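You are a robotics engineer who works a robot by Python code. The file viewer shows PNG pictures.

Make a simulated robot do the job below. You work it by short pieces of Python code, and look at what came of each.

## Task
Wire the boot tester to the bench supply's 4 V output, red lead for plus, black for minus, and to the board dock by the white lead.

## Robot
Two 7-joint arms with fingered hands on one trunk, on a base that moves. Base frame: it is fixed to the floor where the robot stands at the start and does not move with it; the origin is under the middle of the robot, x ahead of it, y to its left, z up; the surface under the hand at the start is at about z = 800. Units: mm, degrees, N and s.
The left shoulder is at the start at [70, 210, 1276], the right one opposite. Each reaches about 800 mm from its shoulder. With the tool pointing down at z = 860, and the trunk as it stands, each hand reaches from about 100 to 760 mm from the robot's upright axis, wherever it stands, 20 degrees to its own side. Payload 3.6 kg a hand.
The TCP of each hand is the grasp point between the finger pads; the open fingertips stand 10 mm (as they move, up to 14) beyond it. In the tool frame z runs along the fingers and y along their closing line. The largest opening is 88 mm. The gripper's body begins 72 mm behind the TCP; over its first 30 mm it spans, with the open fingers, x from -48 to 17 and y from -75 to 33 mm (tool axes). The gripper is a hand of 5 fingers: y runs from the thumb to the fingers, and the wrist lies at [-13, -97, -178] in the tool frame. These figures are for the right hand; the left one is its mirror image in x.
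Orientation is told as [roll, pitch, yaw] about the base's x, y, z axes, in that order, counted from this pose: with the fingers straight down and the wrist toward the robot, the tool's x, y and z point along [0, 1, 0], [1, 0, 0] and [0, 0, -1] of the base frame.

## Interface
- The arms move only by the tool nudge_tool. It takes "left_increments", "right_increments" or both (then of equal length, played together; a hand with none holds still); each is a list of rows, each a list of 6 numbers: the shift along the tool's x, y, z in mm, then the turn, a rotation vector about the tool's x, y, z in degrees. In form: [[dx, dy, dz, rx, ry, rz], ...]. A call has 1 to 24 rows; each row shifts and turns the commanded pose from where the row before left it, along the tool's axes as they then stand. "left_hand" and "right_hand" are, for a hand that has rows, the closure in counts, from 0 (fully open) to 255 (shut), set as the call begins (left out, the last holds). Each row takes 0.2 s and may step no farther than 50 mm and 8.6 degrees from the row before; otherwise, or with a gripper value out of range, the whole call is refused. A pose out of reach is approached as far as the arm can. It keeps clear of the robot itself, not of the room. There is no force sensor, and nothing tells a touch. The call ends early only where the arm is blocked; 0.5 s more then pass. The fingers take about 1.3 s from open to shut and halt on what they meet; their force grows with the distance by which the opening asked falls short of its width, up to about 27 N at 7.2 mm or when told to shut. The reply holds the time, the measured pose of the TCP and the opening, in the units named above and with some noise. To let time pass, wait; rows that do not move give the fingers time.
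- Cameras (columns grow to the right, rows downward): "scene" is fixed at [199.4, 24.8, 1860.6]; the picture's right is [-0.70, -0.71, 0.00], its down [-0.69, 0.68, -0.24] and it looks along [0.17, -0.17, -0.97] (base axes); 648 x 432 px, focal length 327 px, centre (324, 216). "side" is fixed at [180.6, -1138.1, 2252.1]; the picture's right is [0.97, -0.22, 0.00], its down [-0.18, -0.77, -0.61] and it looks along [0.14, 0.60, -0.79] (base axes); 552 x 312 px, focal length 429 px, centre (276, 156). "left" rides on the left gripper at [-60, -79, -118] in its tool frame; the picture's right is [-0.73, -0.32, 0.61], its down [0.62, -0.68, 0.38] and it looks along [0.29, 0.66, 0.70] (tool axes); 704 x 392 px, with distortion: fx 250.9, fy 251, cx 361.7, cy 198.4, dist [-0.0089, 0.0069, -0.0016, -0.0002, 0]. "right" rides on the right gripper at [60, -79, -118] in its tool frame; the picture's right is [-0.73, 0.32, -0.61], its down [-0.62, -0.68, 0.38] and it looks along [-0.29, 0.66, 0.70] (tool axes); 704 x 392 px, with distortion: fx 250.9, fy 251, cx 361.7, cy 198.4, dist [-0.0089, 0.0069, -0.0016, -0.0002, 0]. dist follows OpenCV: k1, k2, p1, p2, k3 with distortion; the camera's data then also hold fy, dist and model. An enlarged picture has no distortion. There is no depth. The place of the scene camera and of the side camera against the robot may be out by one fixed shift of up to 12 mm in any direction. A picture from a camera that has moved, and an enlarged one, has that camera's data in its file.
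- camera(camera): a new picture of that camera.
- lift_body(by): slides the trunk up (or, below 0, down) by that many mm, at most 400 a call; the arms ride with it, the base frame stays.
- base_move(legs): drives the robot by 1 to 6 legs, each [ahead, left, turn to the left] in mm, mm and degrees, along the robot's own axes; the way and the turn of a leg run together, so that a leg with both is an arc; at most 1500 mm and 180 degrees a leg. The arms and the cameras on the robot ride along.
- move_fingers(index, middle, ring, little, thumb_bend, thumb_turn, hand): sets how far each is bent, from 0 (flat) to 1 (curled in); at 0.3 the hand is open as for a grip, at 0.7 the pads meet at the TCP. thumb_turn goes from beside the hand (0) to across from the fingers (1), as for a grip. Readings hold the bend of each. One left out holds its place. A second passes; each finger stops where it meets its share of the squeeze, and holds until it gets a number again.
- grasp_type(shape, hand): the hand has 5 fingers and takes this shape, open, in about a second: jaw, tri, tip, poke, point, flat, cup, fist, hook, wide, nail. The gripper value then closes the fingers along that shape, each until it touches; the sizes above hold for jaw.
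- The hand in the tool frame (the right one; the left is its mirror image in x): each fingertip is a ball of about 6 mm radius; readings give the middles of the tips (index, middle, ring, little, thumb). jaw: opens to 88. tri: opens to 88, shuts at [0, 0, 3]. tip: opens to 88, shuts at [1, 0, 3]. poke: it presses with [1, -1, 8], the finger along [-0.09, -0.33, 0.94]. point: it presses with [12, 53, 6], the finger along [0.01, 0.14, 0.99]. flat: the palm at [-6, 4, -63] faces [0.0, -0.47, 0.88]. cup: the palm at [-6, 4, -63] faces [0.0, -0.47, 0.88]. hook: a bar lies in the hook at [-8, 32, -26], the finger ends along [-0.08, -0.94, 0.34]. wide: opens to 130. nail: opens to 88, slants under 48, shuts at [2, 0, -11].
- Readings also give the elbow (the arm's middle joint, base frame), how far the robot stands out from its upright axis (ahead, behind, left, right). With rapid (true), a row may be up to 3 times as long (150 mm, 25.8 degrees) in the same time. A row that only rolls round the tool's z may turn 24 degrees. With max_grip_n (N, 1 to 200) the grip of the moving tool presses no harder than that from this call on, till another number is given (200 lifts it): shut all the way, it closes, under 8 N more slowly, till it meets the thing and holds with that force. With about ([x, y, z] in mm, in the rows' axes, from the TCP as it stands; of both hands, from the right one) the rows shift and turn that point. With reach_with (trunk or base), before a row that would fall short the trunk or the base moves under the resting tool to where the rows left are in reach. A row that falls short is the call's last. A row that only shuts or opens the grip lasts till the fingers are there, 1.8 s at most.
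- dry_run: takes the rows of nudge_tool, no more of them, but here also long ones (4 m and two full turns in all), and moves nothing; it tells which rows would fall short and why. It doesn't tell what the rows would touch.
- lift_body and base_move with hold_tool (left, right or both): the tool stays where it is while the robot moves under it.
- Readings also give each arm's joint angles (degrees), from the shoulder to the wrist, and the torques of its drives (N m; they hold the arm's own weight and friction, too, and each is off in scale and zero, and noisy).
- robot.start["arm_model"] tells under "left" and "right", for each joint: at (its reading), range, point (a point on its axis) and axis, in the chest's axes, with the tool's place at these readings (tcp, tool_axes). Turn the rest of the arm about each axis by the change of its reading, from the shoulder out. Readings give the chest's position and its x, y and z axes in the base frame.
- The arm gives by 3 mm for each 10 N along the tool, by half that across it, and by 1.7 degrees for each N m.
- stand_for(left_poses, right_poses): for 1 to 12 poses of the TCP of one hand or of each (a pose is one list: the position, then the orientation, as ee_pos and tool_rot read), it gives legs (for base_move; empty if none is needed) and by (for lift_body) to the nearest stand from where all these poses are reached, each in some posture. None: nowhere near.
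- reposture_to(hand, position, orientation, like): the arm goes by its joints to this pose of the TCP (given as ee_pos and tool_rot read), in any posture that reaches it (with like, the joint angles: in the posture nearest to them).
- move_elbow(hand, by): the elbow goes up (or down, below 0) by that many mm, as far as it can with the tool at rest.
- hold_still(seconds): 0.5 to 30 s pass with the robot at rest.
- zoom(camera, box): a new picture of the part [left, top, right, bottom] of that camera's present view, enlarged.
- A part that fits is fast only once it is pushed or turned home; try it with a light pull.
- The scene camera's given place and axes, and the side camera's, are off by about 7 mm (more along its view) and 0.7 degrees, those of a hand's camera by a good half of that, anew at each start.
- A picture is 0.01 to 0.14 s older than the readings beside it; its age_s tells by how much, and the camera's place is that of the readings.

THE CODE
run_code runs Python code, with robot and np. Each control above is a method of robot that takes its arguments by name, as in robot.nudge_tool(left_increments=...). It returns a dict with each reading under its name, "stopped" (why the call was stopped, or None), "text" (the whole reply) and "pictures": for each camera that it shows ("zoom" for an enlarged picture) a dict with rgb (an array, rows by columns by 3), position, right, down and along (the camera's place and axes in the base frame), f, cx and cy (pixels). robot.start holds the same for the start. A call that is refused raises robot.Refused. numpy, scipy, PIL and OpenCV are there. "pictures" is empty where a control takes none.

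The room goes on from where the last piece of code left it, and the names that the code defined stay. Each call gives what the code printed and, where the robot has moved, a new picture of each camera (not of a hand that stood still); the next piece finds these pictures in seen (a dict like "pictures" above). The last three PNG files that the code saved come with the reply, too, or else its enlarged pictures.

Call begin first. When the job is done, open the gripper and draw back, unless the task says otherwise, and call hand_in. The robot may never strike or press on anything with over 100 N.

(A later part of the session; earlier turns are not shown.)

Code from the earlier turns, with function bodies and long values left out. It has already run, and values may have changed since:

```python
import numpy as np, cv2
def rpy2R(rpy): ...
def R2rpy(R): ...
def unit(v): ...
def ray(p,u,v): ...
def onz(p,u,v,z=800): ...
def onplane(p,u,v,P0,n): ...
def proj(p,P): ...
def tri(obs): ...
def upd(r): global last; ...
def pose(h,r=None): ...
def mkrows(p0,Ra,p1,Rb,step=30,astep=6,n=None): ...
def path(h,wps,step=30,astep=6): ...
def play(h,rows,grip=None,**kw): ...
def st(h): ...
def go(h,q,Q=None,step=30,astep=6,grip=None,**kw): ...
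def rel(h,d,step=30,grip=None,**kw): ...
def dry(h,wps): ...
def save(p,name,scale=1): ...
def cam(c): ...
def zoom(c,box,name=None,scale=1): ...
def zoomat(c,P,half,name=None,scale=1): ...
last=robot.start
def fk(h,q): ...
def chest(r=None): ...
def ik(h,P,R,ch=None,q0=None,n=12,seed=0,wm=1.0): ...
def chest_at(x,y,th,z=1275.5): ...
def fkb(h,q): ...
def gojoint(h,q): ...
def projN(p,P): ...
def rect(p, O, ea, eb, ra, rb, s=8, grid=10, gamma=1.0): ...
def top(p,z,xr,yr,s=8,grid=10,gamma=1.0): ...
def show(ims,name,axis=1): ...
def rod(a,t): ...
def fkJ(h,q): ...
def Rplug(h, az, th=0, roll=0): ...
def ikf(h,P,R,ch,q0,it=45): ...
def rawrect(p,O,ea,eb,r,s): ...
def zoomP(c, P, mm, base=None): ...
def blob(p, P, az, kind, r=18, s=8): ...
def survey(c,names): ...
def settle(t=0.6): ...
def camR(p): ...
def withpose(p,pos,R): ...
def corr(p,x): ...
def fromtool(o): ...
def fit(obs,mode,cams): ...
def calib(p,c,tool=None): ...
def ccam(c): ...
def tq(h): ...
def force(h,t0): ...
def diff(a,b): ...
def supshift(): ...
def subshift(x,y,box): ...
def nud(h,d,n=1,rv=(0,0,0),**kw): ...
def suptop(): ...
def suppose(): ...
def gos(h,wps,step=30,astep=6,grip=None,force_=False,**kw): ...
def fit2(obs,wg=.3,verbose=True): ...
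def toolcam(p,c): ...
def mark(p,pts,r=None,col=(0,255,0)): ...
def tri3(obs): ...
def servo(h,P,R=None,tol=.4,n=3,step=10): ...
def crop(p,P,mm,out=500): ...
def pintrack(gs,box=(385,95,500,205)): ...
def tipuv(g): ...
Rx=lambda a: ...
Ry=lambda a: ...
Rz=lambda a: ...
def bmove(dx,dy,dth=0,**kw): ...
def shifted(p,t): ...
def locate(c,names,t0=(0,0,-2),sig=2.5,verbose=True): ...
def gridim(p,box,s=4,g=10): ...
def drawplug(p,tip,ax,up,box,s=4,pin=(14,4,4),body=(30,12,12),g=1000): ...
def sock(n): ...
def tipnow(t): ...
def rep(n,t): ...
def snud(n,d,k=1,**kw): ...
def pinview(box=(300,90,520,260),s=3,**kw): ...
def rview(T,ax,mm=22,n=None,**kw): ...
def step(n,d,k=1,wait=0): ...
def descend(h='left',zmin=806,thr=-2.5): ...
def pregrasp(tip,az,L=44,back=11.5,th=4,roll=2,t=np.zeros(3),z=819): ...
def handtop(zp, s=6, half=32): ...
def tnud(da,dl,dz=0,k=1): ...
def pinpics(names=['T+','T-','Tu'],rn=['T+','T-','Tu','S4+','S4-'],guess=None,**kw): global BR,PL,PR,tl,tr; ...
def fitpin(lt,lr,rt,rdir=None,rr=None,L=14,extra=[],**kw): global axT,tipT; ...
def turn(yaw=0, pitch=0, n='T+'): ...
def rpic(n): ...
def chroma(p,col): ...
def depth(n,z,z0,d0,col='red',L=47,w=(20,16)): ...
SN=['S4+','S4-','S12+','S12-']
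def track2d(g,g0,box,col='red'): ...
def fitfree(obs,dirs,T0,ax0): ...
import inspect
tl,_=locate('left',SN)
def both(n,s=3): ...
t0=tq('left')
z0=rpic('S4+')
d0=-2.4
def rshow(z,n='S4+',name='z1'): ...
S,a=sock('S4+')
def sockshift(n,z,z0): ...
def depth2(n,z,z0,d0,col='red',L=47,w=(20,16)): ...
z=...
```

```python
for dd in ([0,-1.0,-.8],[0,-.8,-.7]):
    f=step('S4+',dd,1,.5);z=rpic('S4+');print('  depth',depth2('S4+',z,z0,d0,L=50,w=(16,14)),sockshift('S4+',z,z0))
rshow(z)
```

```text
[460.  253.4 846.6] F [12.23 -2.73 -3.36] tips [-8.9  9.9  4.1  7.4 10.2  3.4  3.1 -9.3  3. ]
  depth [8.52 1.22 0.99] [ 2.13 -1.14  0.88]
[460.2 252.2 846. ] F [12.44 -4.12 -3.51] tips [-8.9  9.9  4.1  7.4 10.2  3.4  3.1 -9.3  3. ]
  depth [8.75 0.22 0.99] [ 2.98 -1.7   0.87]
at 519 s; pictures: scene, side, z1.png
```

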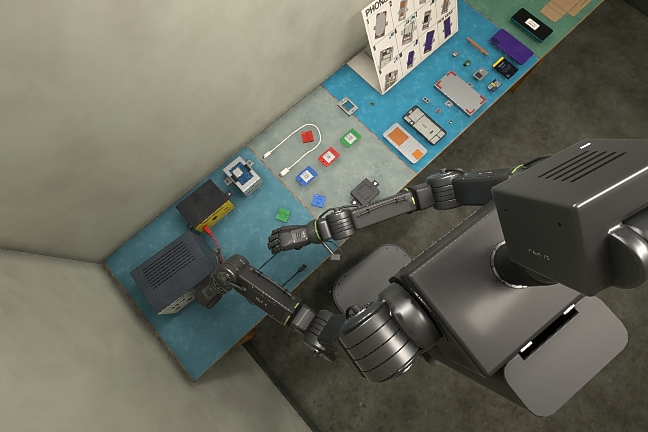

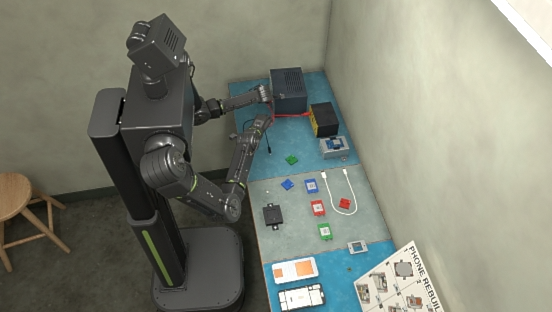

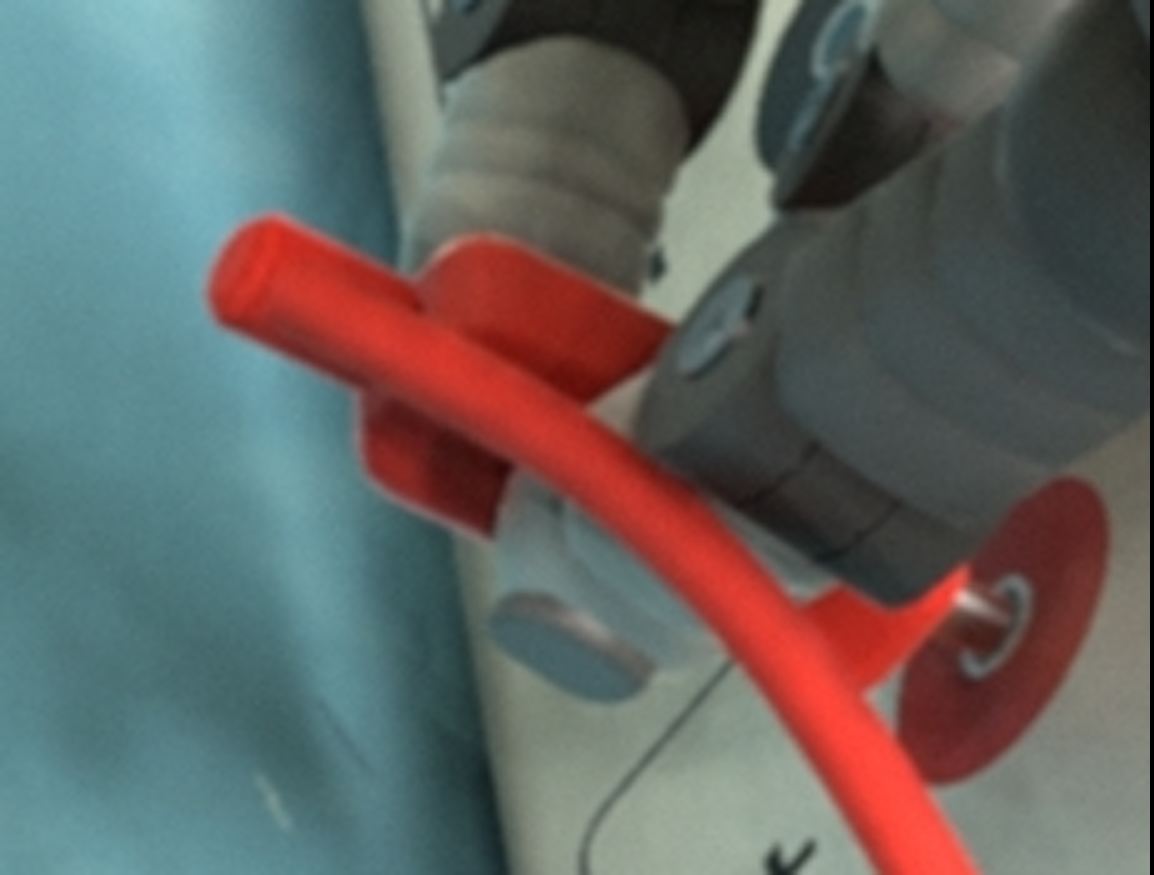

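```python
for i in range(4):
    f=step('S4+',[1.7,0,0],1);z=rpic('S4+');dd=depth2('S4+',z,z0,d0,L=50,w=(16,14));print('  depth',dd,sockshift('S4+',z,z0))
    if f>19: break
rshow(z)
```

```text
[460.  253.1 845.8] F [14.81 -2.94 -6.3 ] tips [-8.9  9.9  4.1  7.4 10.2  3.4  3.1 -9.3  3. ]
  depth [9.73 0.24 0.98] [-7.07 -0.76  0.84]
[464.1 251.5 845.8] F [13.   -2.5  -4.28] tips [-8.9  9.9  4.1  7.4 10.2  3.4  2.3 -8.7  3.5]
  depth [13.31  0.63  0.99] [-2.58  4.26  0.77]
[464.5 251.4 845.9] F [15.79 -4.12 -4.37] tips [-8.9  9.9  4.1  7.4 10.2  3.4  3.3 -9.7  3.1]
  depth [13.41  0.38  0.98] [-3.26  4.06  0.78]
[466.  251.4 846.6] F [19.06 -3.97 -6.68] tips [-8.9  9.9  4.1  7.4 10.2  3.4  3.3 -9.7  3.1]
  depth [14.39  1.1   0.99] [-4.96  4.    0.79]
at 521 s; pictures: scene, left, side, z1.png
```

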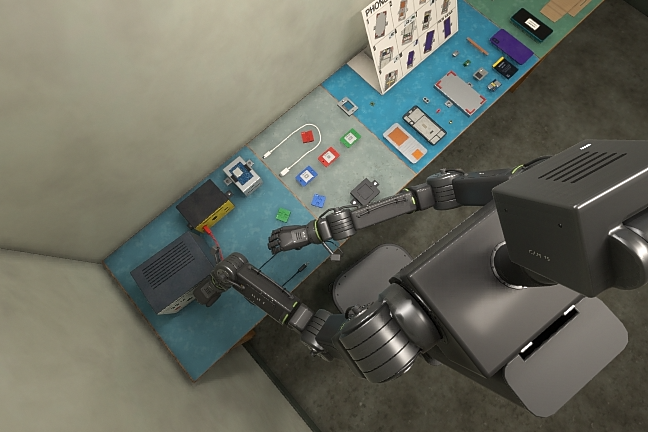

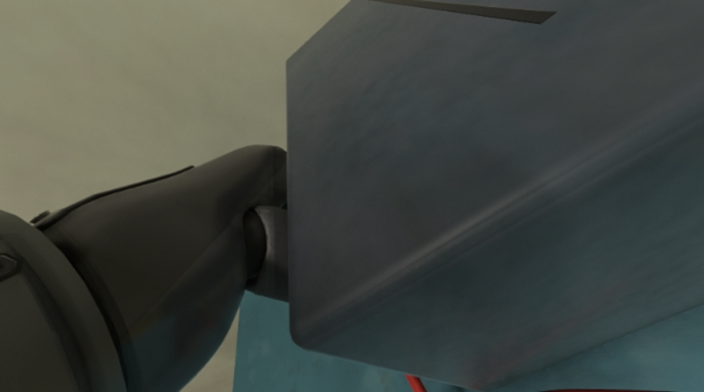

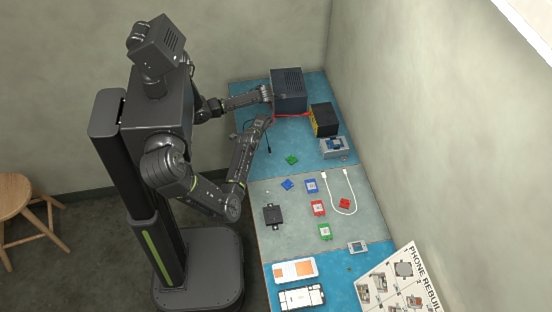

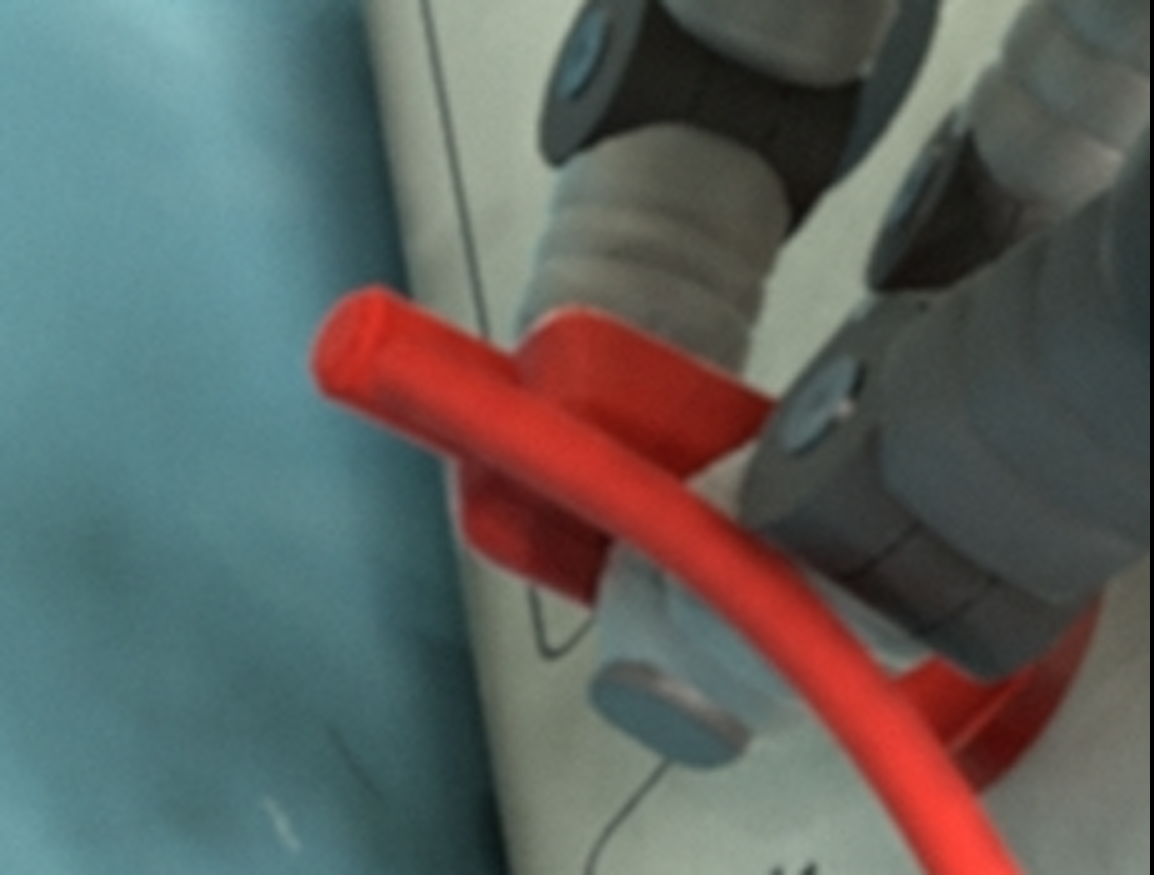

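```python
f=step('S4+',[1.5,0,0],1,.5);z1=rpic('S4+')
f=step('S4+',[-4,.4,.3],2,.5);f=step('S4+',[-3.5,.4,.3],2,.5)
z=rpic('S4+');print('  depth',depth('S4+',z,z0,d0,L=50,w=(16,14)),depth('S4+',z1,z0,d0,L=50,w=(16,14)))
show([z['rgb']],'z0');rshow(z)
```

```text
[466.4 251.6 844.7] F [19.48 -3.57 -5.16] tips [-8.2  9.9  4.2  7.4 10.2  3.4  4.2 -9.4  2. ]
[465.7 251.8 844.8] F [12.33 -1.44 -4.37] tips [-8.2  9.9  4.2  7.4 10.2  3.4  4.2 -9.4  2. ]
[465.6 251.6 846.7] F [ 2.85 -2.58 -1.27] tips [-9.4 10.5  4.3  7.4 10.2  3.4  2.8 -9.2  4. ]
  depth (np.float64(14.401688767663606), np.float64(2.2825773522821833), np.float64(0.9808993935585022)) (np.float64(14.21805587823429), np.float64(0.290953606151991), np.float64(0.9805114269256592))
at 524 s; pictures: scene, side, z0.png, z1.png
```

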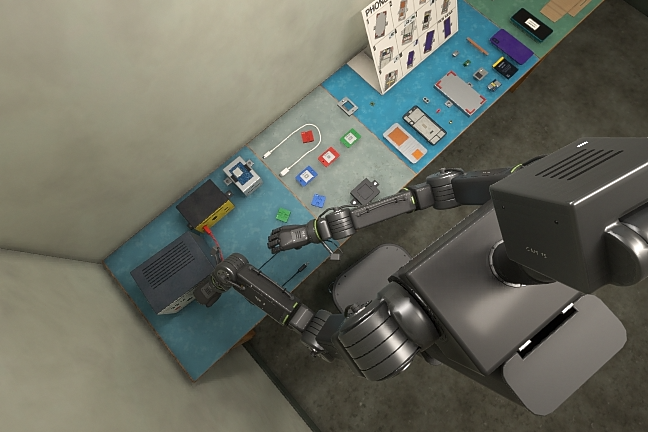

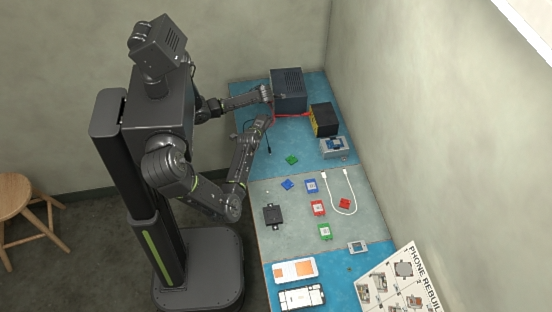

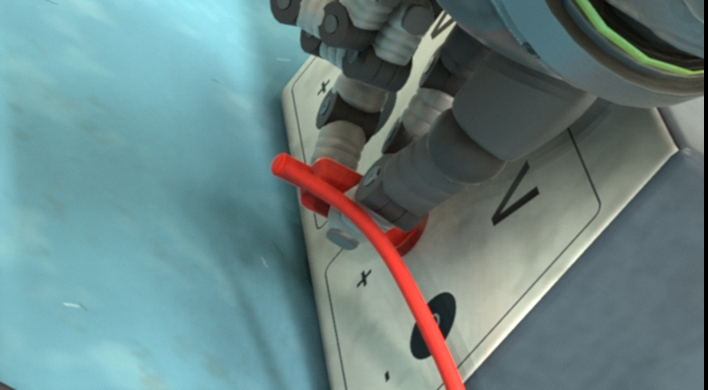

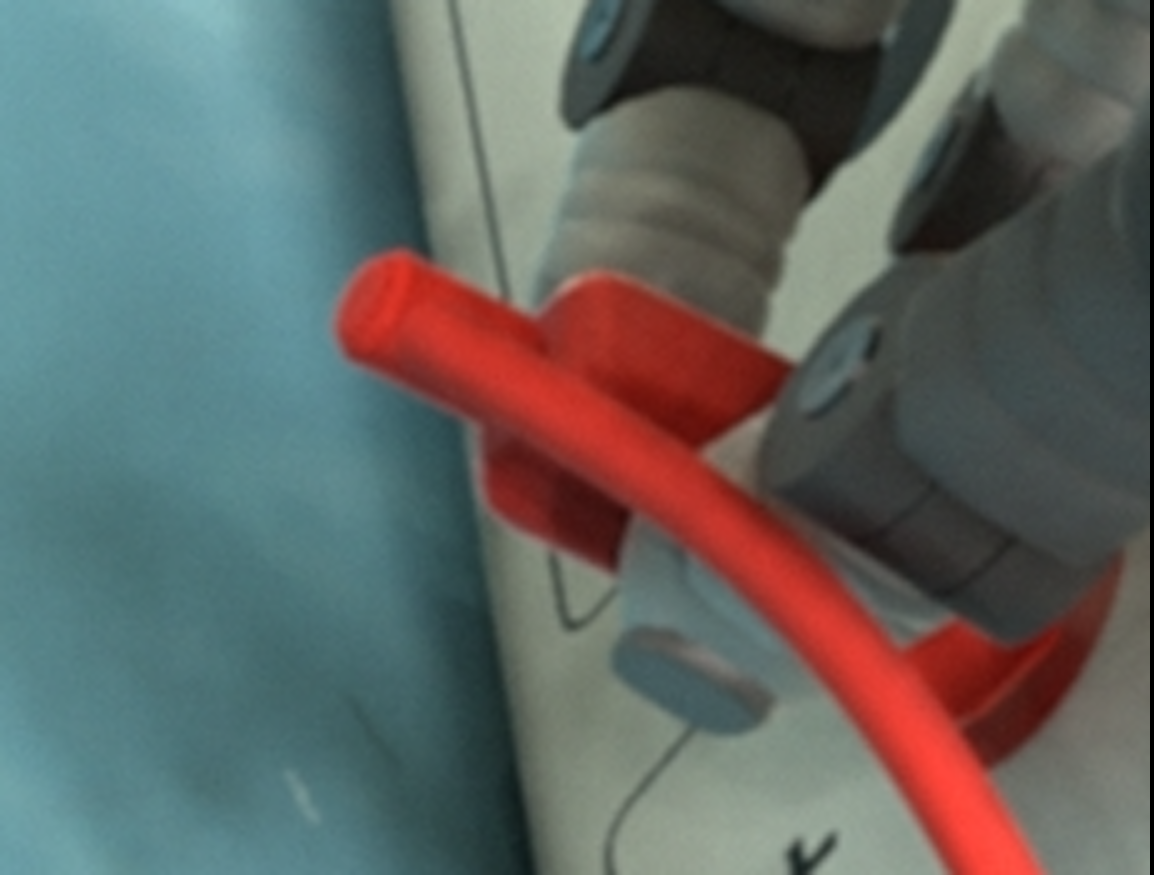

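```python
snud('S4+',[-1,0,0],4,grip=233,max_grip_n=200)
za=rpic('S4+');print('eased',force('left',t0),depth('S4+',za,z0,d0,L=50,w=(16,14)))
f=step('S4+',[-3,0,0],2,.5);zb=rpic('S4+');print('pull',depth('S4+',zb,z0,d0,L=50,w=(16,14)))
f=step('S4+',[2,0,0],2)
nud('left',[0,0,0],4,grip=203)
P,R=pose('left');nud('left',-R[:,2]*30,4)
nud('left',[-25,0,15],3);settle(.5)
z=rpic('S4+');show([z['rgb']],'z0');st('left')
```

```text
eased [-1.47 -1.35 -1.2 ] (np.float64(13.89225345327874), np.float64(2.2634059838079175), np.float64(0.9839515686035156))
[463.7 251.6 846.4] F [-4.39 -1.66 -0.19] tips [ -7.1  10.6   4.    6.8  10.3   5.1  -1.7 -11.6   2.3]
pull (np.float64(13.019271104596243), np.float64(2.177781350952631), np.float64(0.9756694436073303))
[464.3 251.7 846.1] F [ 1.5  -2.17 -1.28] tips [ -7.1  10.6   4.    6.8  10.3   5.1  -0.4 -11.3   3. ]
left pos [433.2, 249.2, 889.8] rot [-6.7, -7.8, 85.0] gap 18.9 q [-5.4, 9.9, 23.8, 100.2, -29.4, -78.6, 74.3] elb [107.5, 58.5, 1034.7] t 533.2
at 533 s; pictures: scene, left, side, z0.png
```

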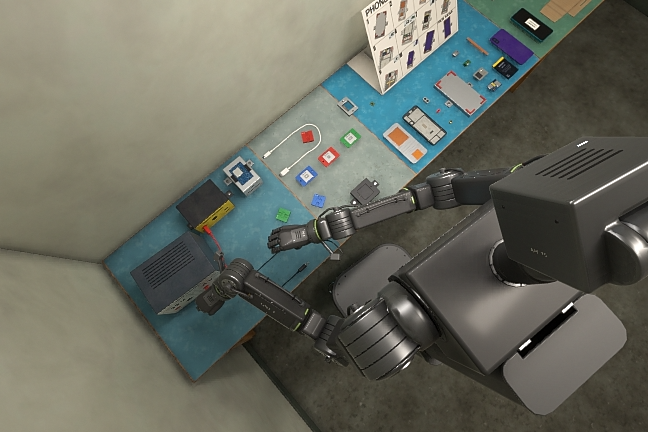

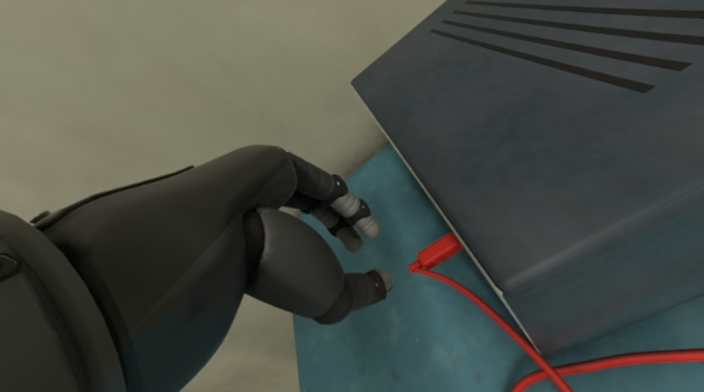

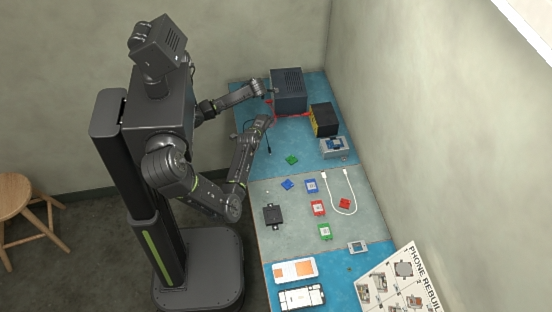

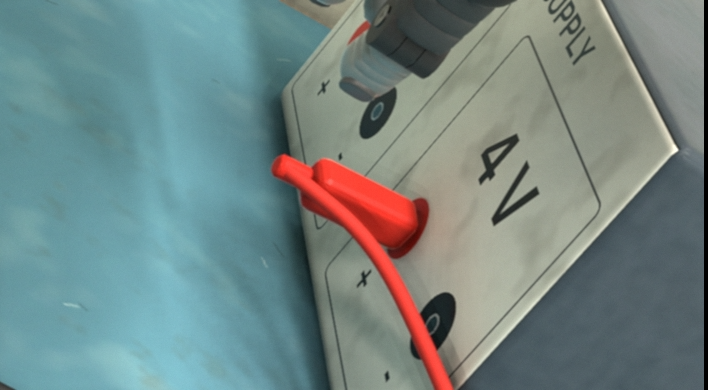

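```python
print(depth2('S4+',z,z0,d0,L=50,w=(16,14)),sockshift('S4+',z,z0))
nud('left',[-40,0,0],3);settle(.5)
tl,_=locate('left',SN);tr,_=locate('right',['S4-','S12+','S12-'])
S,a=sock('S4+')
def homepic(n,c,t,mm=22,s=4,half=(110,80),**kw):
    S,a=sock(n);z=shifted(calib(zoomP(c,S-a*15,mm),c),t);u,v=proj(z,S-a*15).astype(int)
    return drawplug(z,S+a*14,a,np.array([0,0,1.]),(max(u-half[0],0),max(v-half[1],0),u+half[0],v+half[1]),s,g=1000,**kw)
show([homepic('S4+','left',tl,half=(150,100),s=3),homepic('S4+','right',tr,half=(100,75),s=4)],'z0')
```

```text
[14.51  1.2   0.95] [-8.63  4.44  0.93]
left offset [ 0.41  1.44 -2.35] used ['S4-', 'S12+', 'S12-'] res [-0.02  0.01  0.02 -0.01  0.01  0.  ] sd [0.1  0.15 0.22]
right offset [ 0.83 -0.39 -1.08] used ['S12+', 'S12-'] res [ 0.04 -0.03 -0.04  0.03] sd [1.   1.78 0.75]
at 535 s; pictures: scene, left, side, z0.png
```

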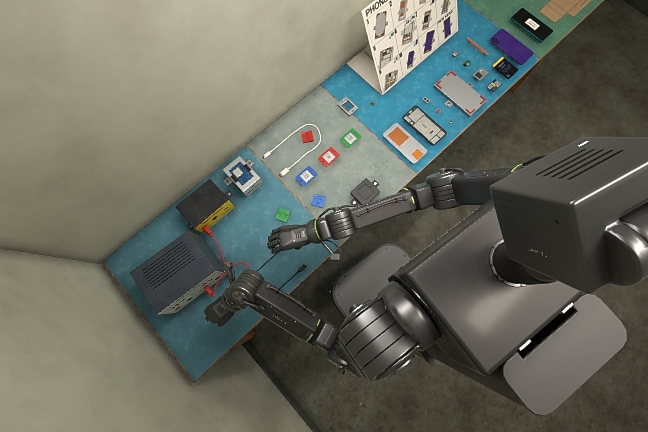

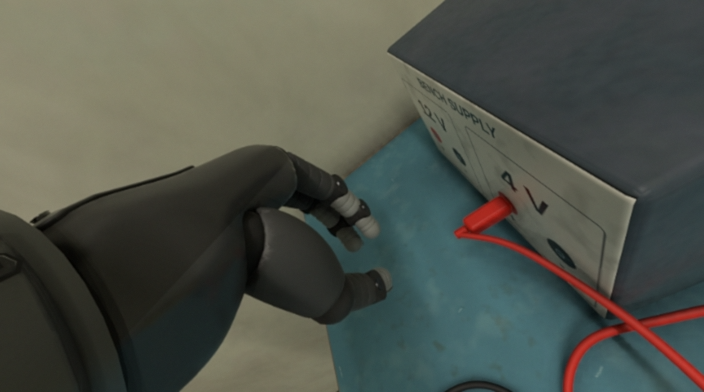

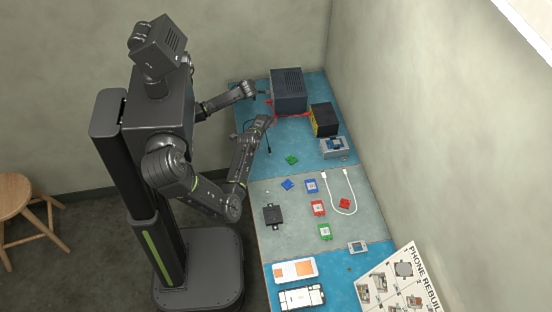

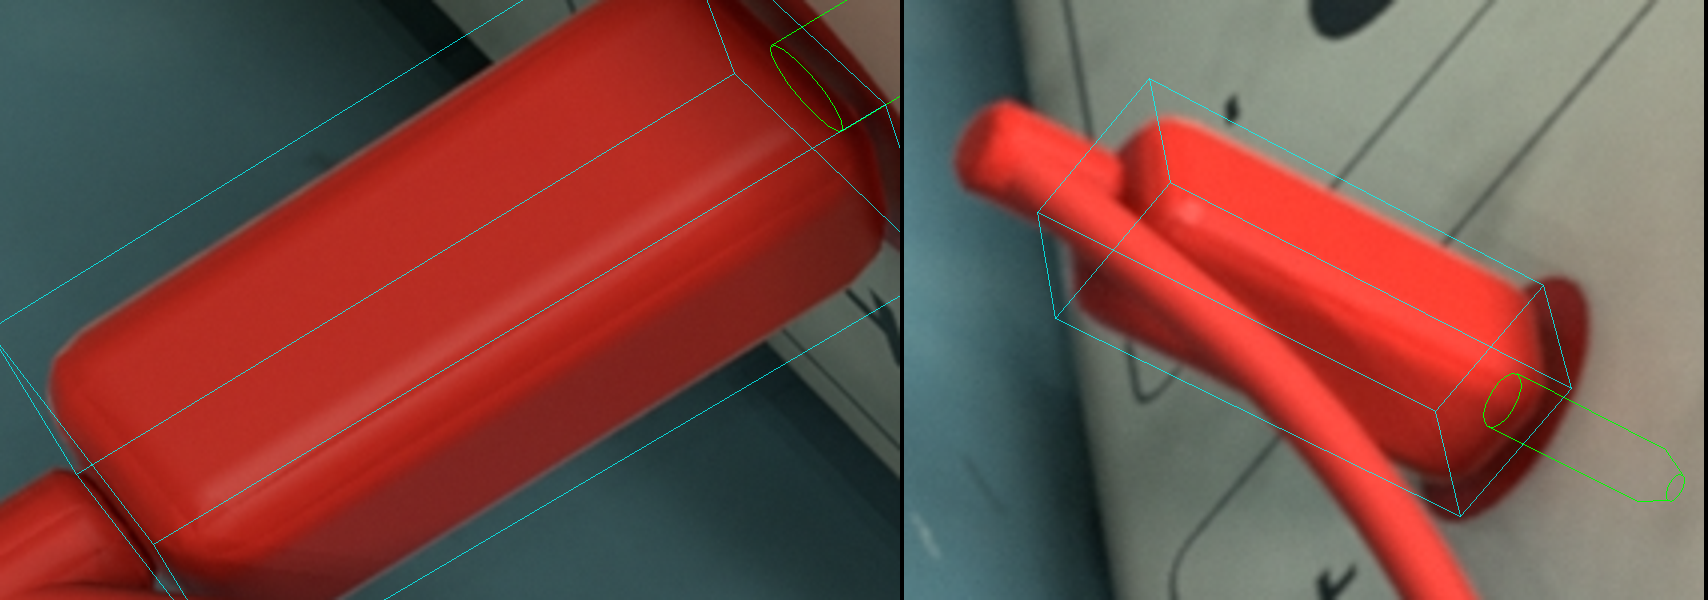

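```python
gos('left',[([385,235,940],Rplug('left',-15,4,8))],step=15,astep=4);settle(.6)
tl,_=locate('left',SN)
A=shifted(calib(zoom('left',[330,130,704,392]),'left'),tl);B=shifted(calib(zoom('right',[100,110,420,392]),'right'),tr)
print(A['position'],B['position'],A['rgb'].shape,B['rgb'].shape)
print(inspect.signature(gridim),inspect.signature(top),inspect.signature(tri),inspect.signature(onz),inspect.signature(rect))
show([cv2.resize(A['rgb'],None,fx=1.4,fy=1.4),cv2.resize(B['rgb'],None,fx=1.4,fy=1.4)],'z0')
```

```text
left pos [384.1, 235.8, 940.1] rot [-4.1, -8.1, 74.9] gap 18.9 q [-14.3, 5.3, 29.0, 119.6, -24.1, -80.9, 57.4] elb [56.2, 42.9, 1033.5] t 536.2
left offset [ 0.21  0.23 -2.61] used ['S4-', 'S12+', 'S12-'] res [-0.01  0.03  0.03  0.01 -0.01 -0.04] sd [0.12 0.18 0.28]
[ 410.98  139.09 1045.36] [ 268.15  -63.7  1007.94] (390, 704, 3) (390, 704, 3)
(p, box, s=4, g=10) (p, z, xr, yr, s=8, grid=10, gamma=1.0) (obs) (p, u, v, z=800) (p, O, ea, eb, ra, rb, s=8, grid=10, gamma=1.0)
at 537 s; pictures: scene, left, side, z0.png
```

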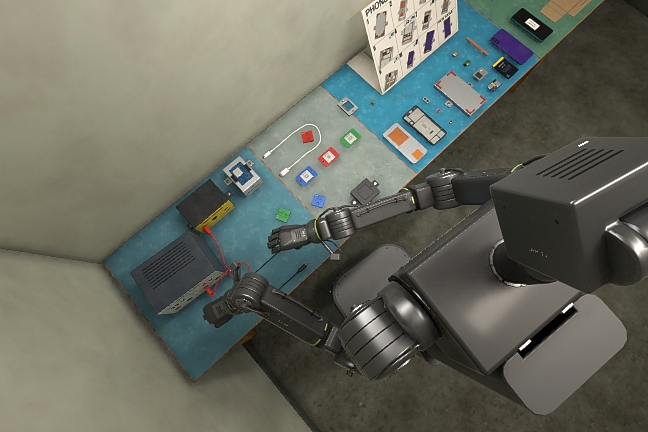

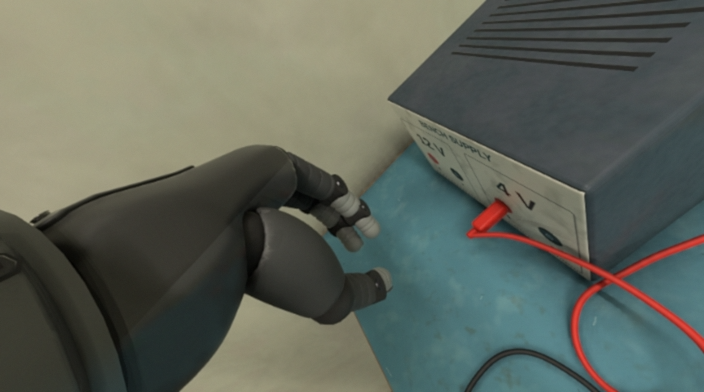

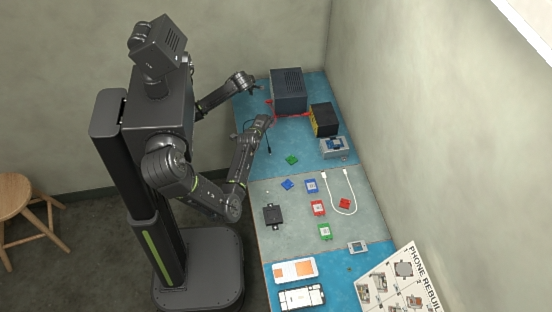

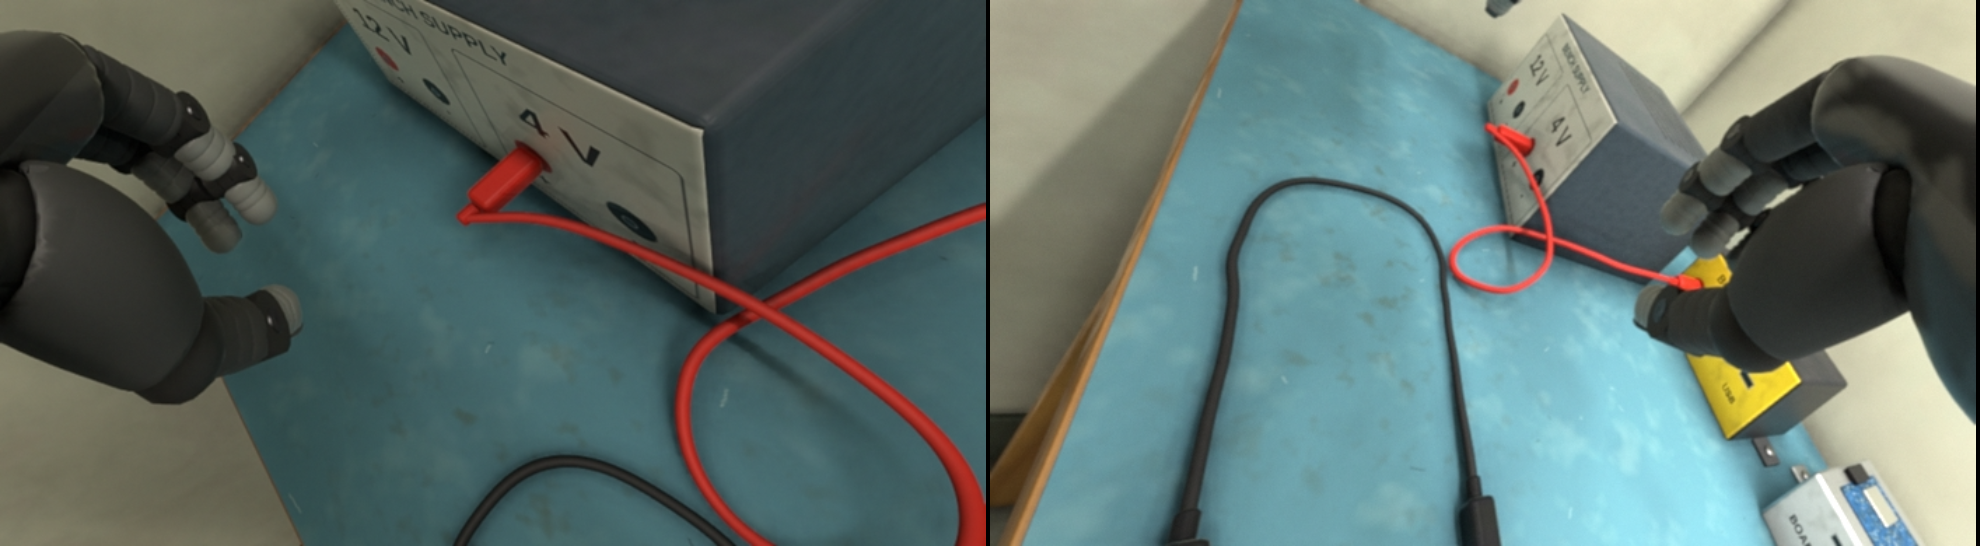

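```python
from scipy.interpolate import splprep,splev
def ray(p,uv):
    d=p['along']+np.array(p['right'])*(uv[0]-p['cx'])/p['f']+np.array(p['down'])*(uv[1]-p['cy'])/p['f'];return unit(np.array(d))
def curve3(A,pa,B,pb):
    tck,_=splprep(np.array(pb).T,s=0,k=min(3,len(pb)-1));pb=np.array(splev(np.linspace(0,1,400),tck)).T
    out=[];j0=0
    for uv in pa:
        da=ray(A,uv);best=None
        for j in range(j0,len(pb)):
            db=ray(B,pb[j]);M=np.c_[da,-db];s=np.linalg.lstsq(M,B['position']-A['position'],rcond=None)[0]
            X1=A['position']+s[0]*da;X2=B['position']+s[1]*db;e=np.linalg.norm(X1-X2)
            if (best is None or e<best[0]) and X1[2]>795: best=(e,j,(X1+X2)/2)
        out.append(np.r_[best[2],best[0]]);
    return np.array(out)
pa=np.array([(463,218),(520,218),(580,230),(640,252),(700,280),(765,311),(850,358),(920,415),(960,470),(975,520)])/1.4
pb=(np.array([(1490,128),(1505,140),(1520,158),(1537,190),(1548,220),(1550,245),(1545,268),(1525,285),(1500,290)])-[990,0])/1.4
C=curve3(A,pa,B,pb);S,a=sock('S4-');l=np.cross([0,0,1],a)
for c in C: d=c[:3]-S;print(c.round(1),'along %.1f left %.1f up %.1f'%(d@a,d@l,d[2]))
pa2=np.array([(985,212),(900,242),(820,275),(760,308),(710,342),(683,400),(690,470),(730,525)])/1.4
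pb2=(np.array([(1640,274),(1600,257),(1560,241),(1520,231),(1480,234),(1455,252),(1455,272),(1475,286)])-[990,0])/1.4
print(curve3(A,pa2,B,pb2).round(1))
```

```text
[444.1 254.4 843.3   1.3] along -36.7 left 40.5 up 1.3
[455.7 236.6 846.2   0.2] along -23.3 left 24.0 up 4.2
[463.9 218.6 846.    0.1] along -13.4 left 6.9 up 3.9
[468.2 201.3 845.1   0. ] along -7.4 left -9.9 up 3.1
[470.1 185.2 844.8   0. ] along -3.8 left -25.7 up 2.8
[472.2 170.4 843.2   0. ] along -0.2 left -40.2 up 1.1
[474.2 153.3 837.5   0. ] along 3.5 left -57.0 up -4.5
[471.7 138.9 833.2   0. ] along 2.4 left -71.6 up -8.9
[464.  129.6 838.2   0. ] along -4.3 left -81.6 up -3.9
[453.4 124.8 851.6   0. ] along -14.3 left -87.5 up 9.6
[[528.9 155.3 831.8   0. ]
 [513.5 162.9 828.3   0. ]
 [495.9 170.4 824.3   0.1]
 [479.2 175.2 820.2   0.1]
 [463.  179.1 813.5   0. ]
 [443.3 174.9 806.    0.1]
 [427.8 161.9 805.    1.9]
 [422.1 148.6 806.3   0. ]]
at 537 s; pictures: none, as the robot has not moved
```

```python
gos('right',[([400,-120,960],[0,-32,50])],step=20,astep=4)
gos('left',[([390,170,960],Rplug('left',-35,4,8))],step=15,astep=4);settle(.6)
tl,_=locate('left',SN)
A=shifted(calib(zoom('left',[330,130,704,392]),'left'),tl);B=calib(zoomP('right',np.array([460,150,820.]),70),'right')
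print(A['position'],B['position'])
show([gridim(A,(0,0,704,390),1.4,50) if False else cv2.resize(A['rgb'],None,fx=1.4,fy=1.4),cv2.resize(B['rgb'],None,fx=1.4,fy=1.4)],'z0')
```

```text
right pos [399.2, -121.9, 959.6] rot [0.3, -31.6, 50.1] gap 18.2 q [19.5, 19.1, -66.3, 106.0, 7.1, -28.8, 20.1] elb [135.9, -511.9, 1056.7] t 538.8
left pos [390.9, 168.3, 959.2] rot [-3.9, -8.1, 55.1] gap 18.9 q [-20.8, 6.0, 22.4, 129.5, -16.7, -77.9, 47.5] elb [21.0, 49.3, 1042.6] t 540.3
left offset [ 0.74  2.57 -2.41] used ['S4-', 'S12+', 'S12-'] res [-0.04  0.02  0.01 -0.04  0.03  0.02] sd [0.19 0.37 0.39]
[ 384.31   71.01 1064.69] [ 271.65 -179.94 1015.92]
at 541 s; pictures: scene, right, left, side, z0.png
```

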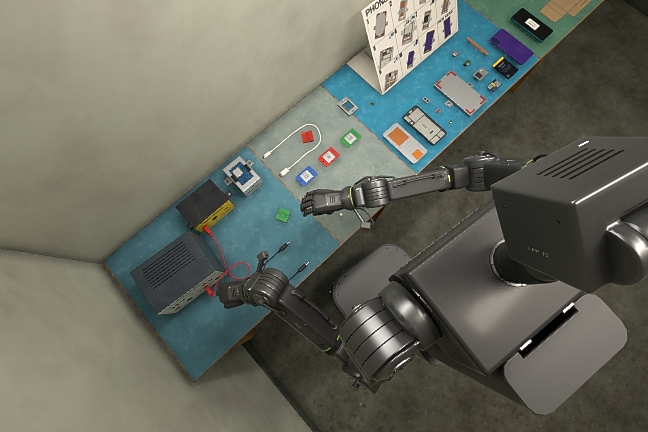

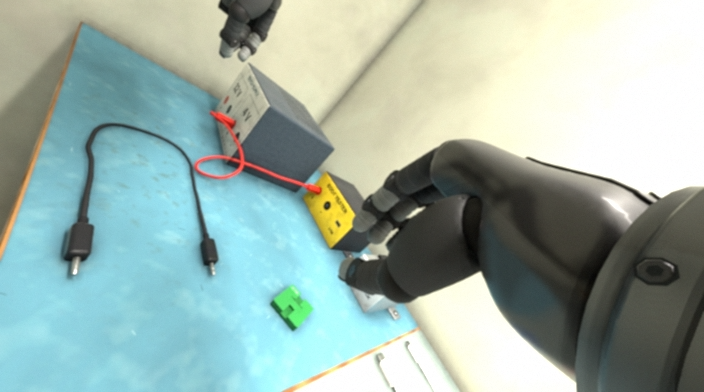

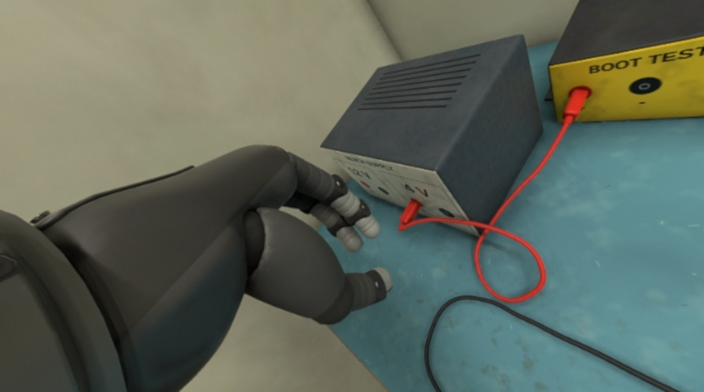

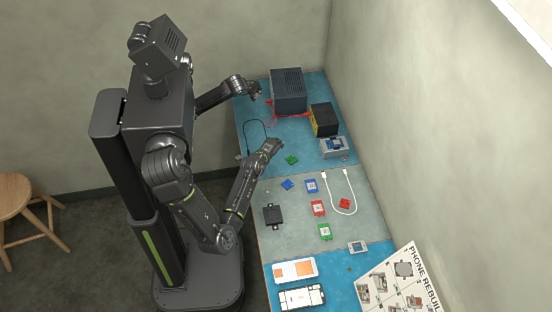

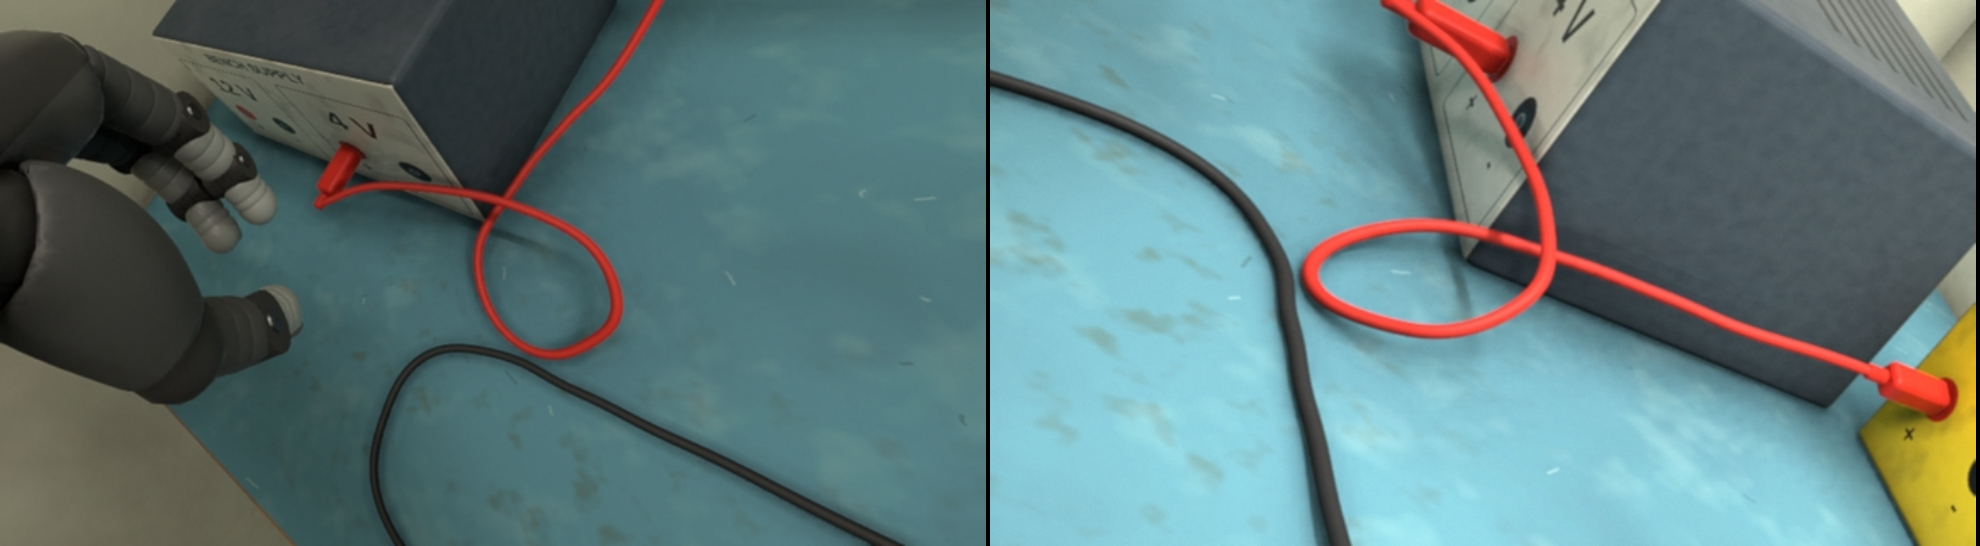

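```python
pa=np.array([(400,185),(450,190),(500,199),(550,218),(590,245),(612,280),(617,305),(605,333),(580,349),(550,354),(515,340),(490,308),(478,265),(490,220),(540,155),(600,87)])/1.4
pb=(np.array([(1470,70),(1500,110),(1530,165),(1545,215),(1548,255),(1535,292),(1495,320),(1440,331),(1380,321),(1330,299),(1309,272),(1330,245),(1380,229),(1440,226),(1500,238),(1600,270),(1700,311),(1800,347)])-[990,0])/1.4
tck,_=splprep(pb.T,s=0);pbs=np.array(splev(np.linspace(0,1,600),tck)).T
for uv in pa:
    da=ray(A,uv);E=[];XX=[]
    for q in pbs:
        db=ray(B,q);s=np.linalg.lstsq(np.c_[da,-db],B['position']-A['position'],rcond=None)[0]
        X1=A['position']+s[0]*da;X2=B['position']+s[1]*db;E.append(np.linalg.norm(X1-X2));XX.append(X1)
    E=np.array(E);js=[j for j in range(1,599) if E[j]<=E[j-1] and E[j]<E[j+1] and E[j]<4 and 795<XX[j][2]<900]
    print((uv*1.4).round(),[(j,XX[j].round().tolist(),round(E[j],1)) for j in js])
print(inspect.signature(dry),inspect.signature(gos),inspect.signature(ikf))
```

```text
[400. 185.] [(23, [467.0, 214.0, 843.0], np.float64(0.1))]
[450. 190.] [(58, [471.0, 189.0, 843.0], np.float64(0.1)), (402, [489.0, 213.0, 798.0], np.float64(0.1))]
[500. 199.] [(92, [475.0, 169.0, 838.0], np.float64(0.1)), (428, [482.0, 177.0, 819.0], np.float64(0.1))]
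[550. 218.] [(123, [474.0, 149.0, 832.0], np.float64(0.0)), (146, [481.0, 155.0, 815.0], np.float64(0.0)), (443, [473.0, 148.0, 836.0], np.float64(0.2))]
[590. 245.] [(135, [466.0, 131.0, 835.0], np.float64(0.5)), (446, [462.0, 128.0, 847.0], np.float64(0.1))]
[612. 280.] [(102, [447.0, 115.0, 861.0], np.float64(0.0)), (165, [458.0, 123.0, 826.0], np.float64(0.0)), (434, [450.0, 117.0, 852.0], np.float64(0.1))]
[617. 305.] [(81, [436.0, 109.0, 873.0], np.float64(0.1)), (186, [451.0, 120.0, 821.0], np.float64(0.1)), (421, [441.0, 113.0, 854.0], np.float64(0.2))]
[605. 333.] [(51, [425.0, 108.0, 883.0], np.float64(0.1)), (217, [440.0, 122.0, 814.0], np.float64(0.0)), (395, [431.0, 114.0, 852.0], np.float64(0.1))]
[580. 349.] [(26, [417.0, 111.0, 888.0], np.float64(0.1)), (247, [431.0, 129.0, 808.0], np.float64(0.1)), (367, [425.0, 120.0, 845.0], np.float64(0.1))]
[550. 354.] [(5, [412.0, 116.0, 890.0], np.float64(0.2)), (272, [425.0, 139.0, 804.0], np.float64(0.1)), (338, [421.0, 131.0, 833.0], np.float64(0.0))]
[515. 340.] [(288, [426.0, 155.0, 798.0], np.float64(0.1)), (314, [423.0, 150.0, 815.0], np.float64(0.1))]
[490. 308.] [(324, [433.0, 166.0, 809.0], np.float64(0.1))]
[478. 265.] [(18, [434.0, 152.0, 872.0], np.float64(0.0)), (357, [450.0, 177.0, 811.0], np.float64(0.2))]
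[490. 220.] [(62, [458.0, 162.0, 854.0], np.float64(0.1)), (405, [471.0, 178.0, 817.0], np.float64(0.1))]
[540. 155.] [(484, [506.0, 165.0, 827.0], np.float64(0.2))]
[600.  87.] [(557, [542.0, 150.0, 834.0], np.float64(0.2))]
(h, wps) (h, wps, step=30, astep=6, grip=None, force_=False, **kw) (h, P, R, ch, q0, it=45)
at 541 s; pictures: none, as the robot has not moved
```

```python
Rk=rpy2R([20,0,5])
print(dry('left',[([440,130,930],[15,0,20]),([495,135,880],Rk),([495,136,820],Rk),([440,138,825],Rk),([380,140,840],Rk)]))
gos('left',[([430,130,940],[15,0,20])],step=20,astep=6)
upd(robot.grasp_type(shape='poke',hand='left'));print(np.array(last['left_fingertips']))
gos('left',[([497,135,870],Rk)],step=15,astep=6);settle(.5)
show([zoomP('right',np.array([470,150,840.]),90)['rgb']],'z0')
```

```text
every row is in reach
left fingertips at the last pose, as now bent (base frame): [[396.0, 138.0, 836.0], [395.0, 151.0, 841.0], [374.0, 145.0, 892.0], [373.0, 153.0, 901.0], [365.0, 141.0, 839.0]]
{'stopped': None, 'text': 'every row is in reach\nleft fingertips at the last pose, as now bent (base frame): [[396.0, 138.0, 836.0], [395.0, 151.0, 841.0], [374.0, 145.0, 892.0], [373.0, 153.0, 901.0], [365.0, 141.0, 839.0]]', 'every row is in reach': '', 'left fingertips at the last pose, as now bent (base frame)': [[396.0, 138.0, 836.0], [395.0, 151.0, 841.0], [374.0, 145.0, 892.0], [373.0, 153.0, 901.0], [365.0, 141.0, 839.0]], 'pictures': {}}
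left pos [430.2, 133.0, 941.1] rot [15.2, 0.0, 20.0] gap 18.9 q [-14.0, 15.3, 12.5, 122.2, -8.5, -81.0, 18.1] elb [69.2, 88.2, 1037.8] t 542.8
[[ -1.3   1.9   2.7]
 [  6.7  -3.6 -36.8]
 [ 21.5  -6.2 -42.2]
 [ 33.3  -6.2 -46.3]
 [-10.2   2.8 -32.4]]
left pos [498.2, 132.8, 871.4] rot [20.0, -0.1, 5.0] gap 0.0 q [-6.0, 20.1, 4.7, 99.9, -6.1, -62.1, 11.2] elb [111.1, 100.5, 1045.3] t 546.5
at 547 s; pictures: scene, left, side, z0.png
```

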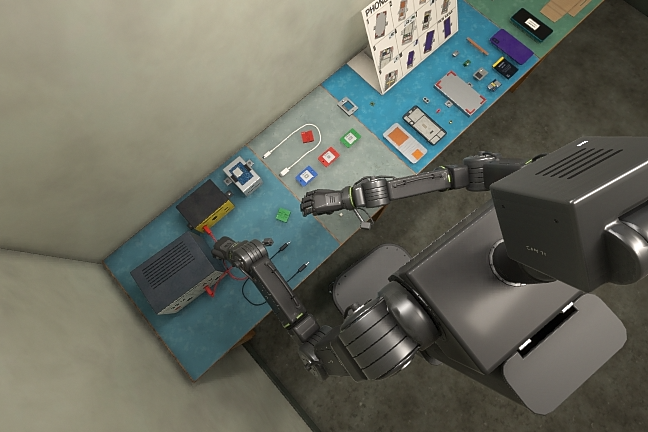

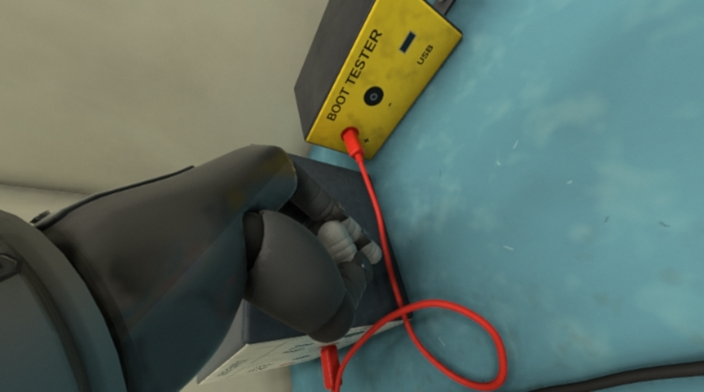

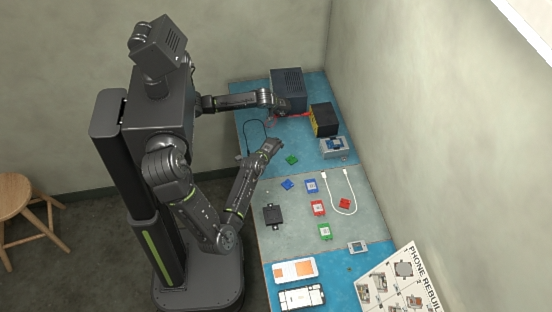

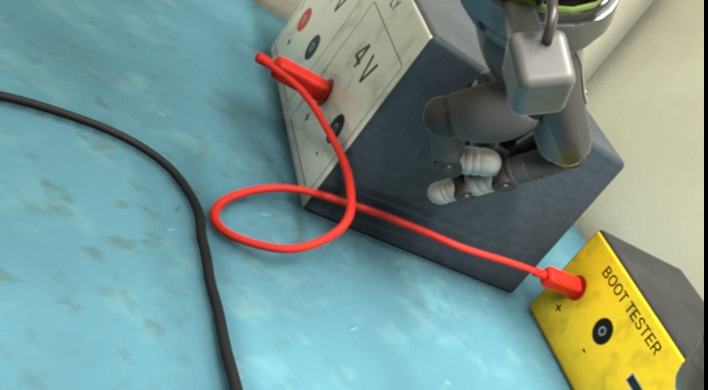

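```python
t0=tq('left')
gos('left',[([495,140,820],Rk)],step=12);ims=[]
def rv(P=(450,150,830),mm=90): return zoomP('right',np.array(P,float),mm)['rgb']
ims.append(rv())
for P in ([460,140,823],[430,142,830],[400,145,842]):
    gos('left',[(P,Rk)],step=8);print(force('left',t0));ims.append(rv())
show([np.hstack(ims[:2]),np.hstack(ims[2:])],'z0',0)
```

```text
left pos [494.9, 140.5, 818.3] rot [20.0, 0.0, 4.6] gap 0.0 q [-5.8, 18.8, 4.0, 89.7, -8.2, -52.0, 12.8] elb [111.8, 93.7, 1045.6] t 548.4
left pos [459.5, 139.5, 823.9] rot [19.9, 0.0, 5.2] gap 0.0 q [-12.6, 18.4, 5.7, 97.0, -8.6, -53.2, 13.7] elb [77.2, 98.7, 1041.5] t 549.9
[-3.79 -0.27  0.66]
left pos [428.3, 141.7, 830.6] rot [19.8, 0.0, 5.2] gap 0.0 q [-18.6, 18.2, 7.3, 103.1, -8.3, -53.7, 14.1] elb [49.1, 101.2, 1052.0] t 551.1
[-7.07  0.06  3.11]
left pos [403.0, 144.4, 841.5] rot [19.8, 0.0, 5.2] gap 0.0 q [-24.2, 18.2, 9.1, 109.1, -7.7, -54.5, 14.2] elb [19.9, 106.9, 1057.6] t 552.3
[-11.01  -0.92   6.39]
at 552 s; pictures: scene, left, side, z0.png
```

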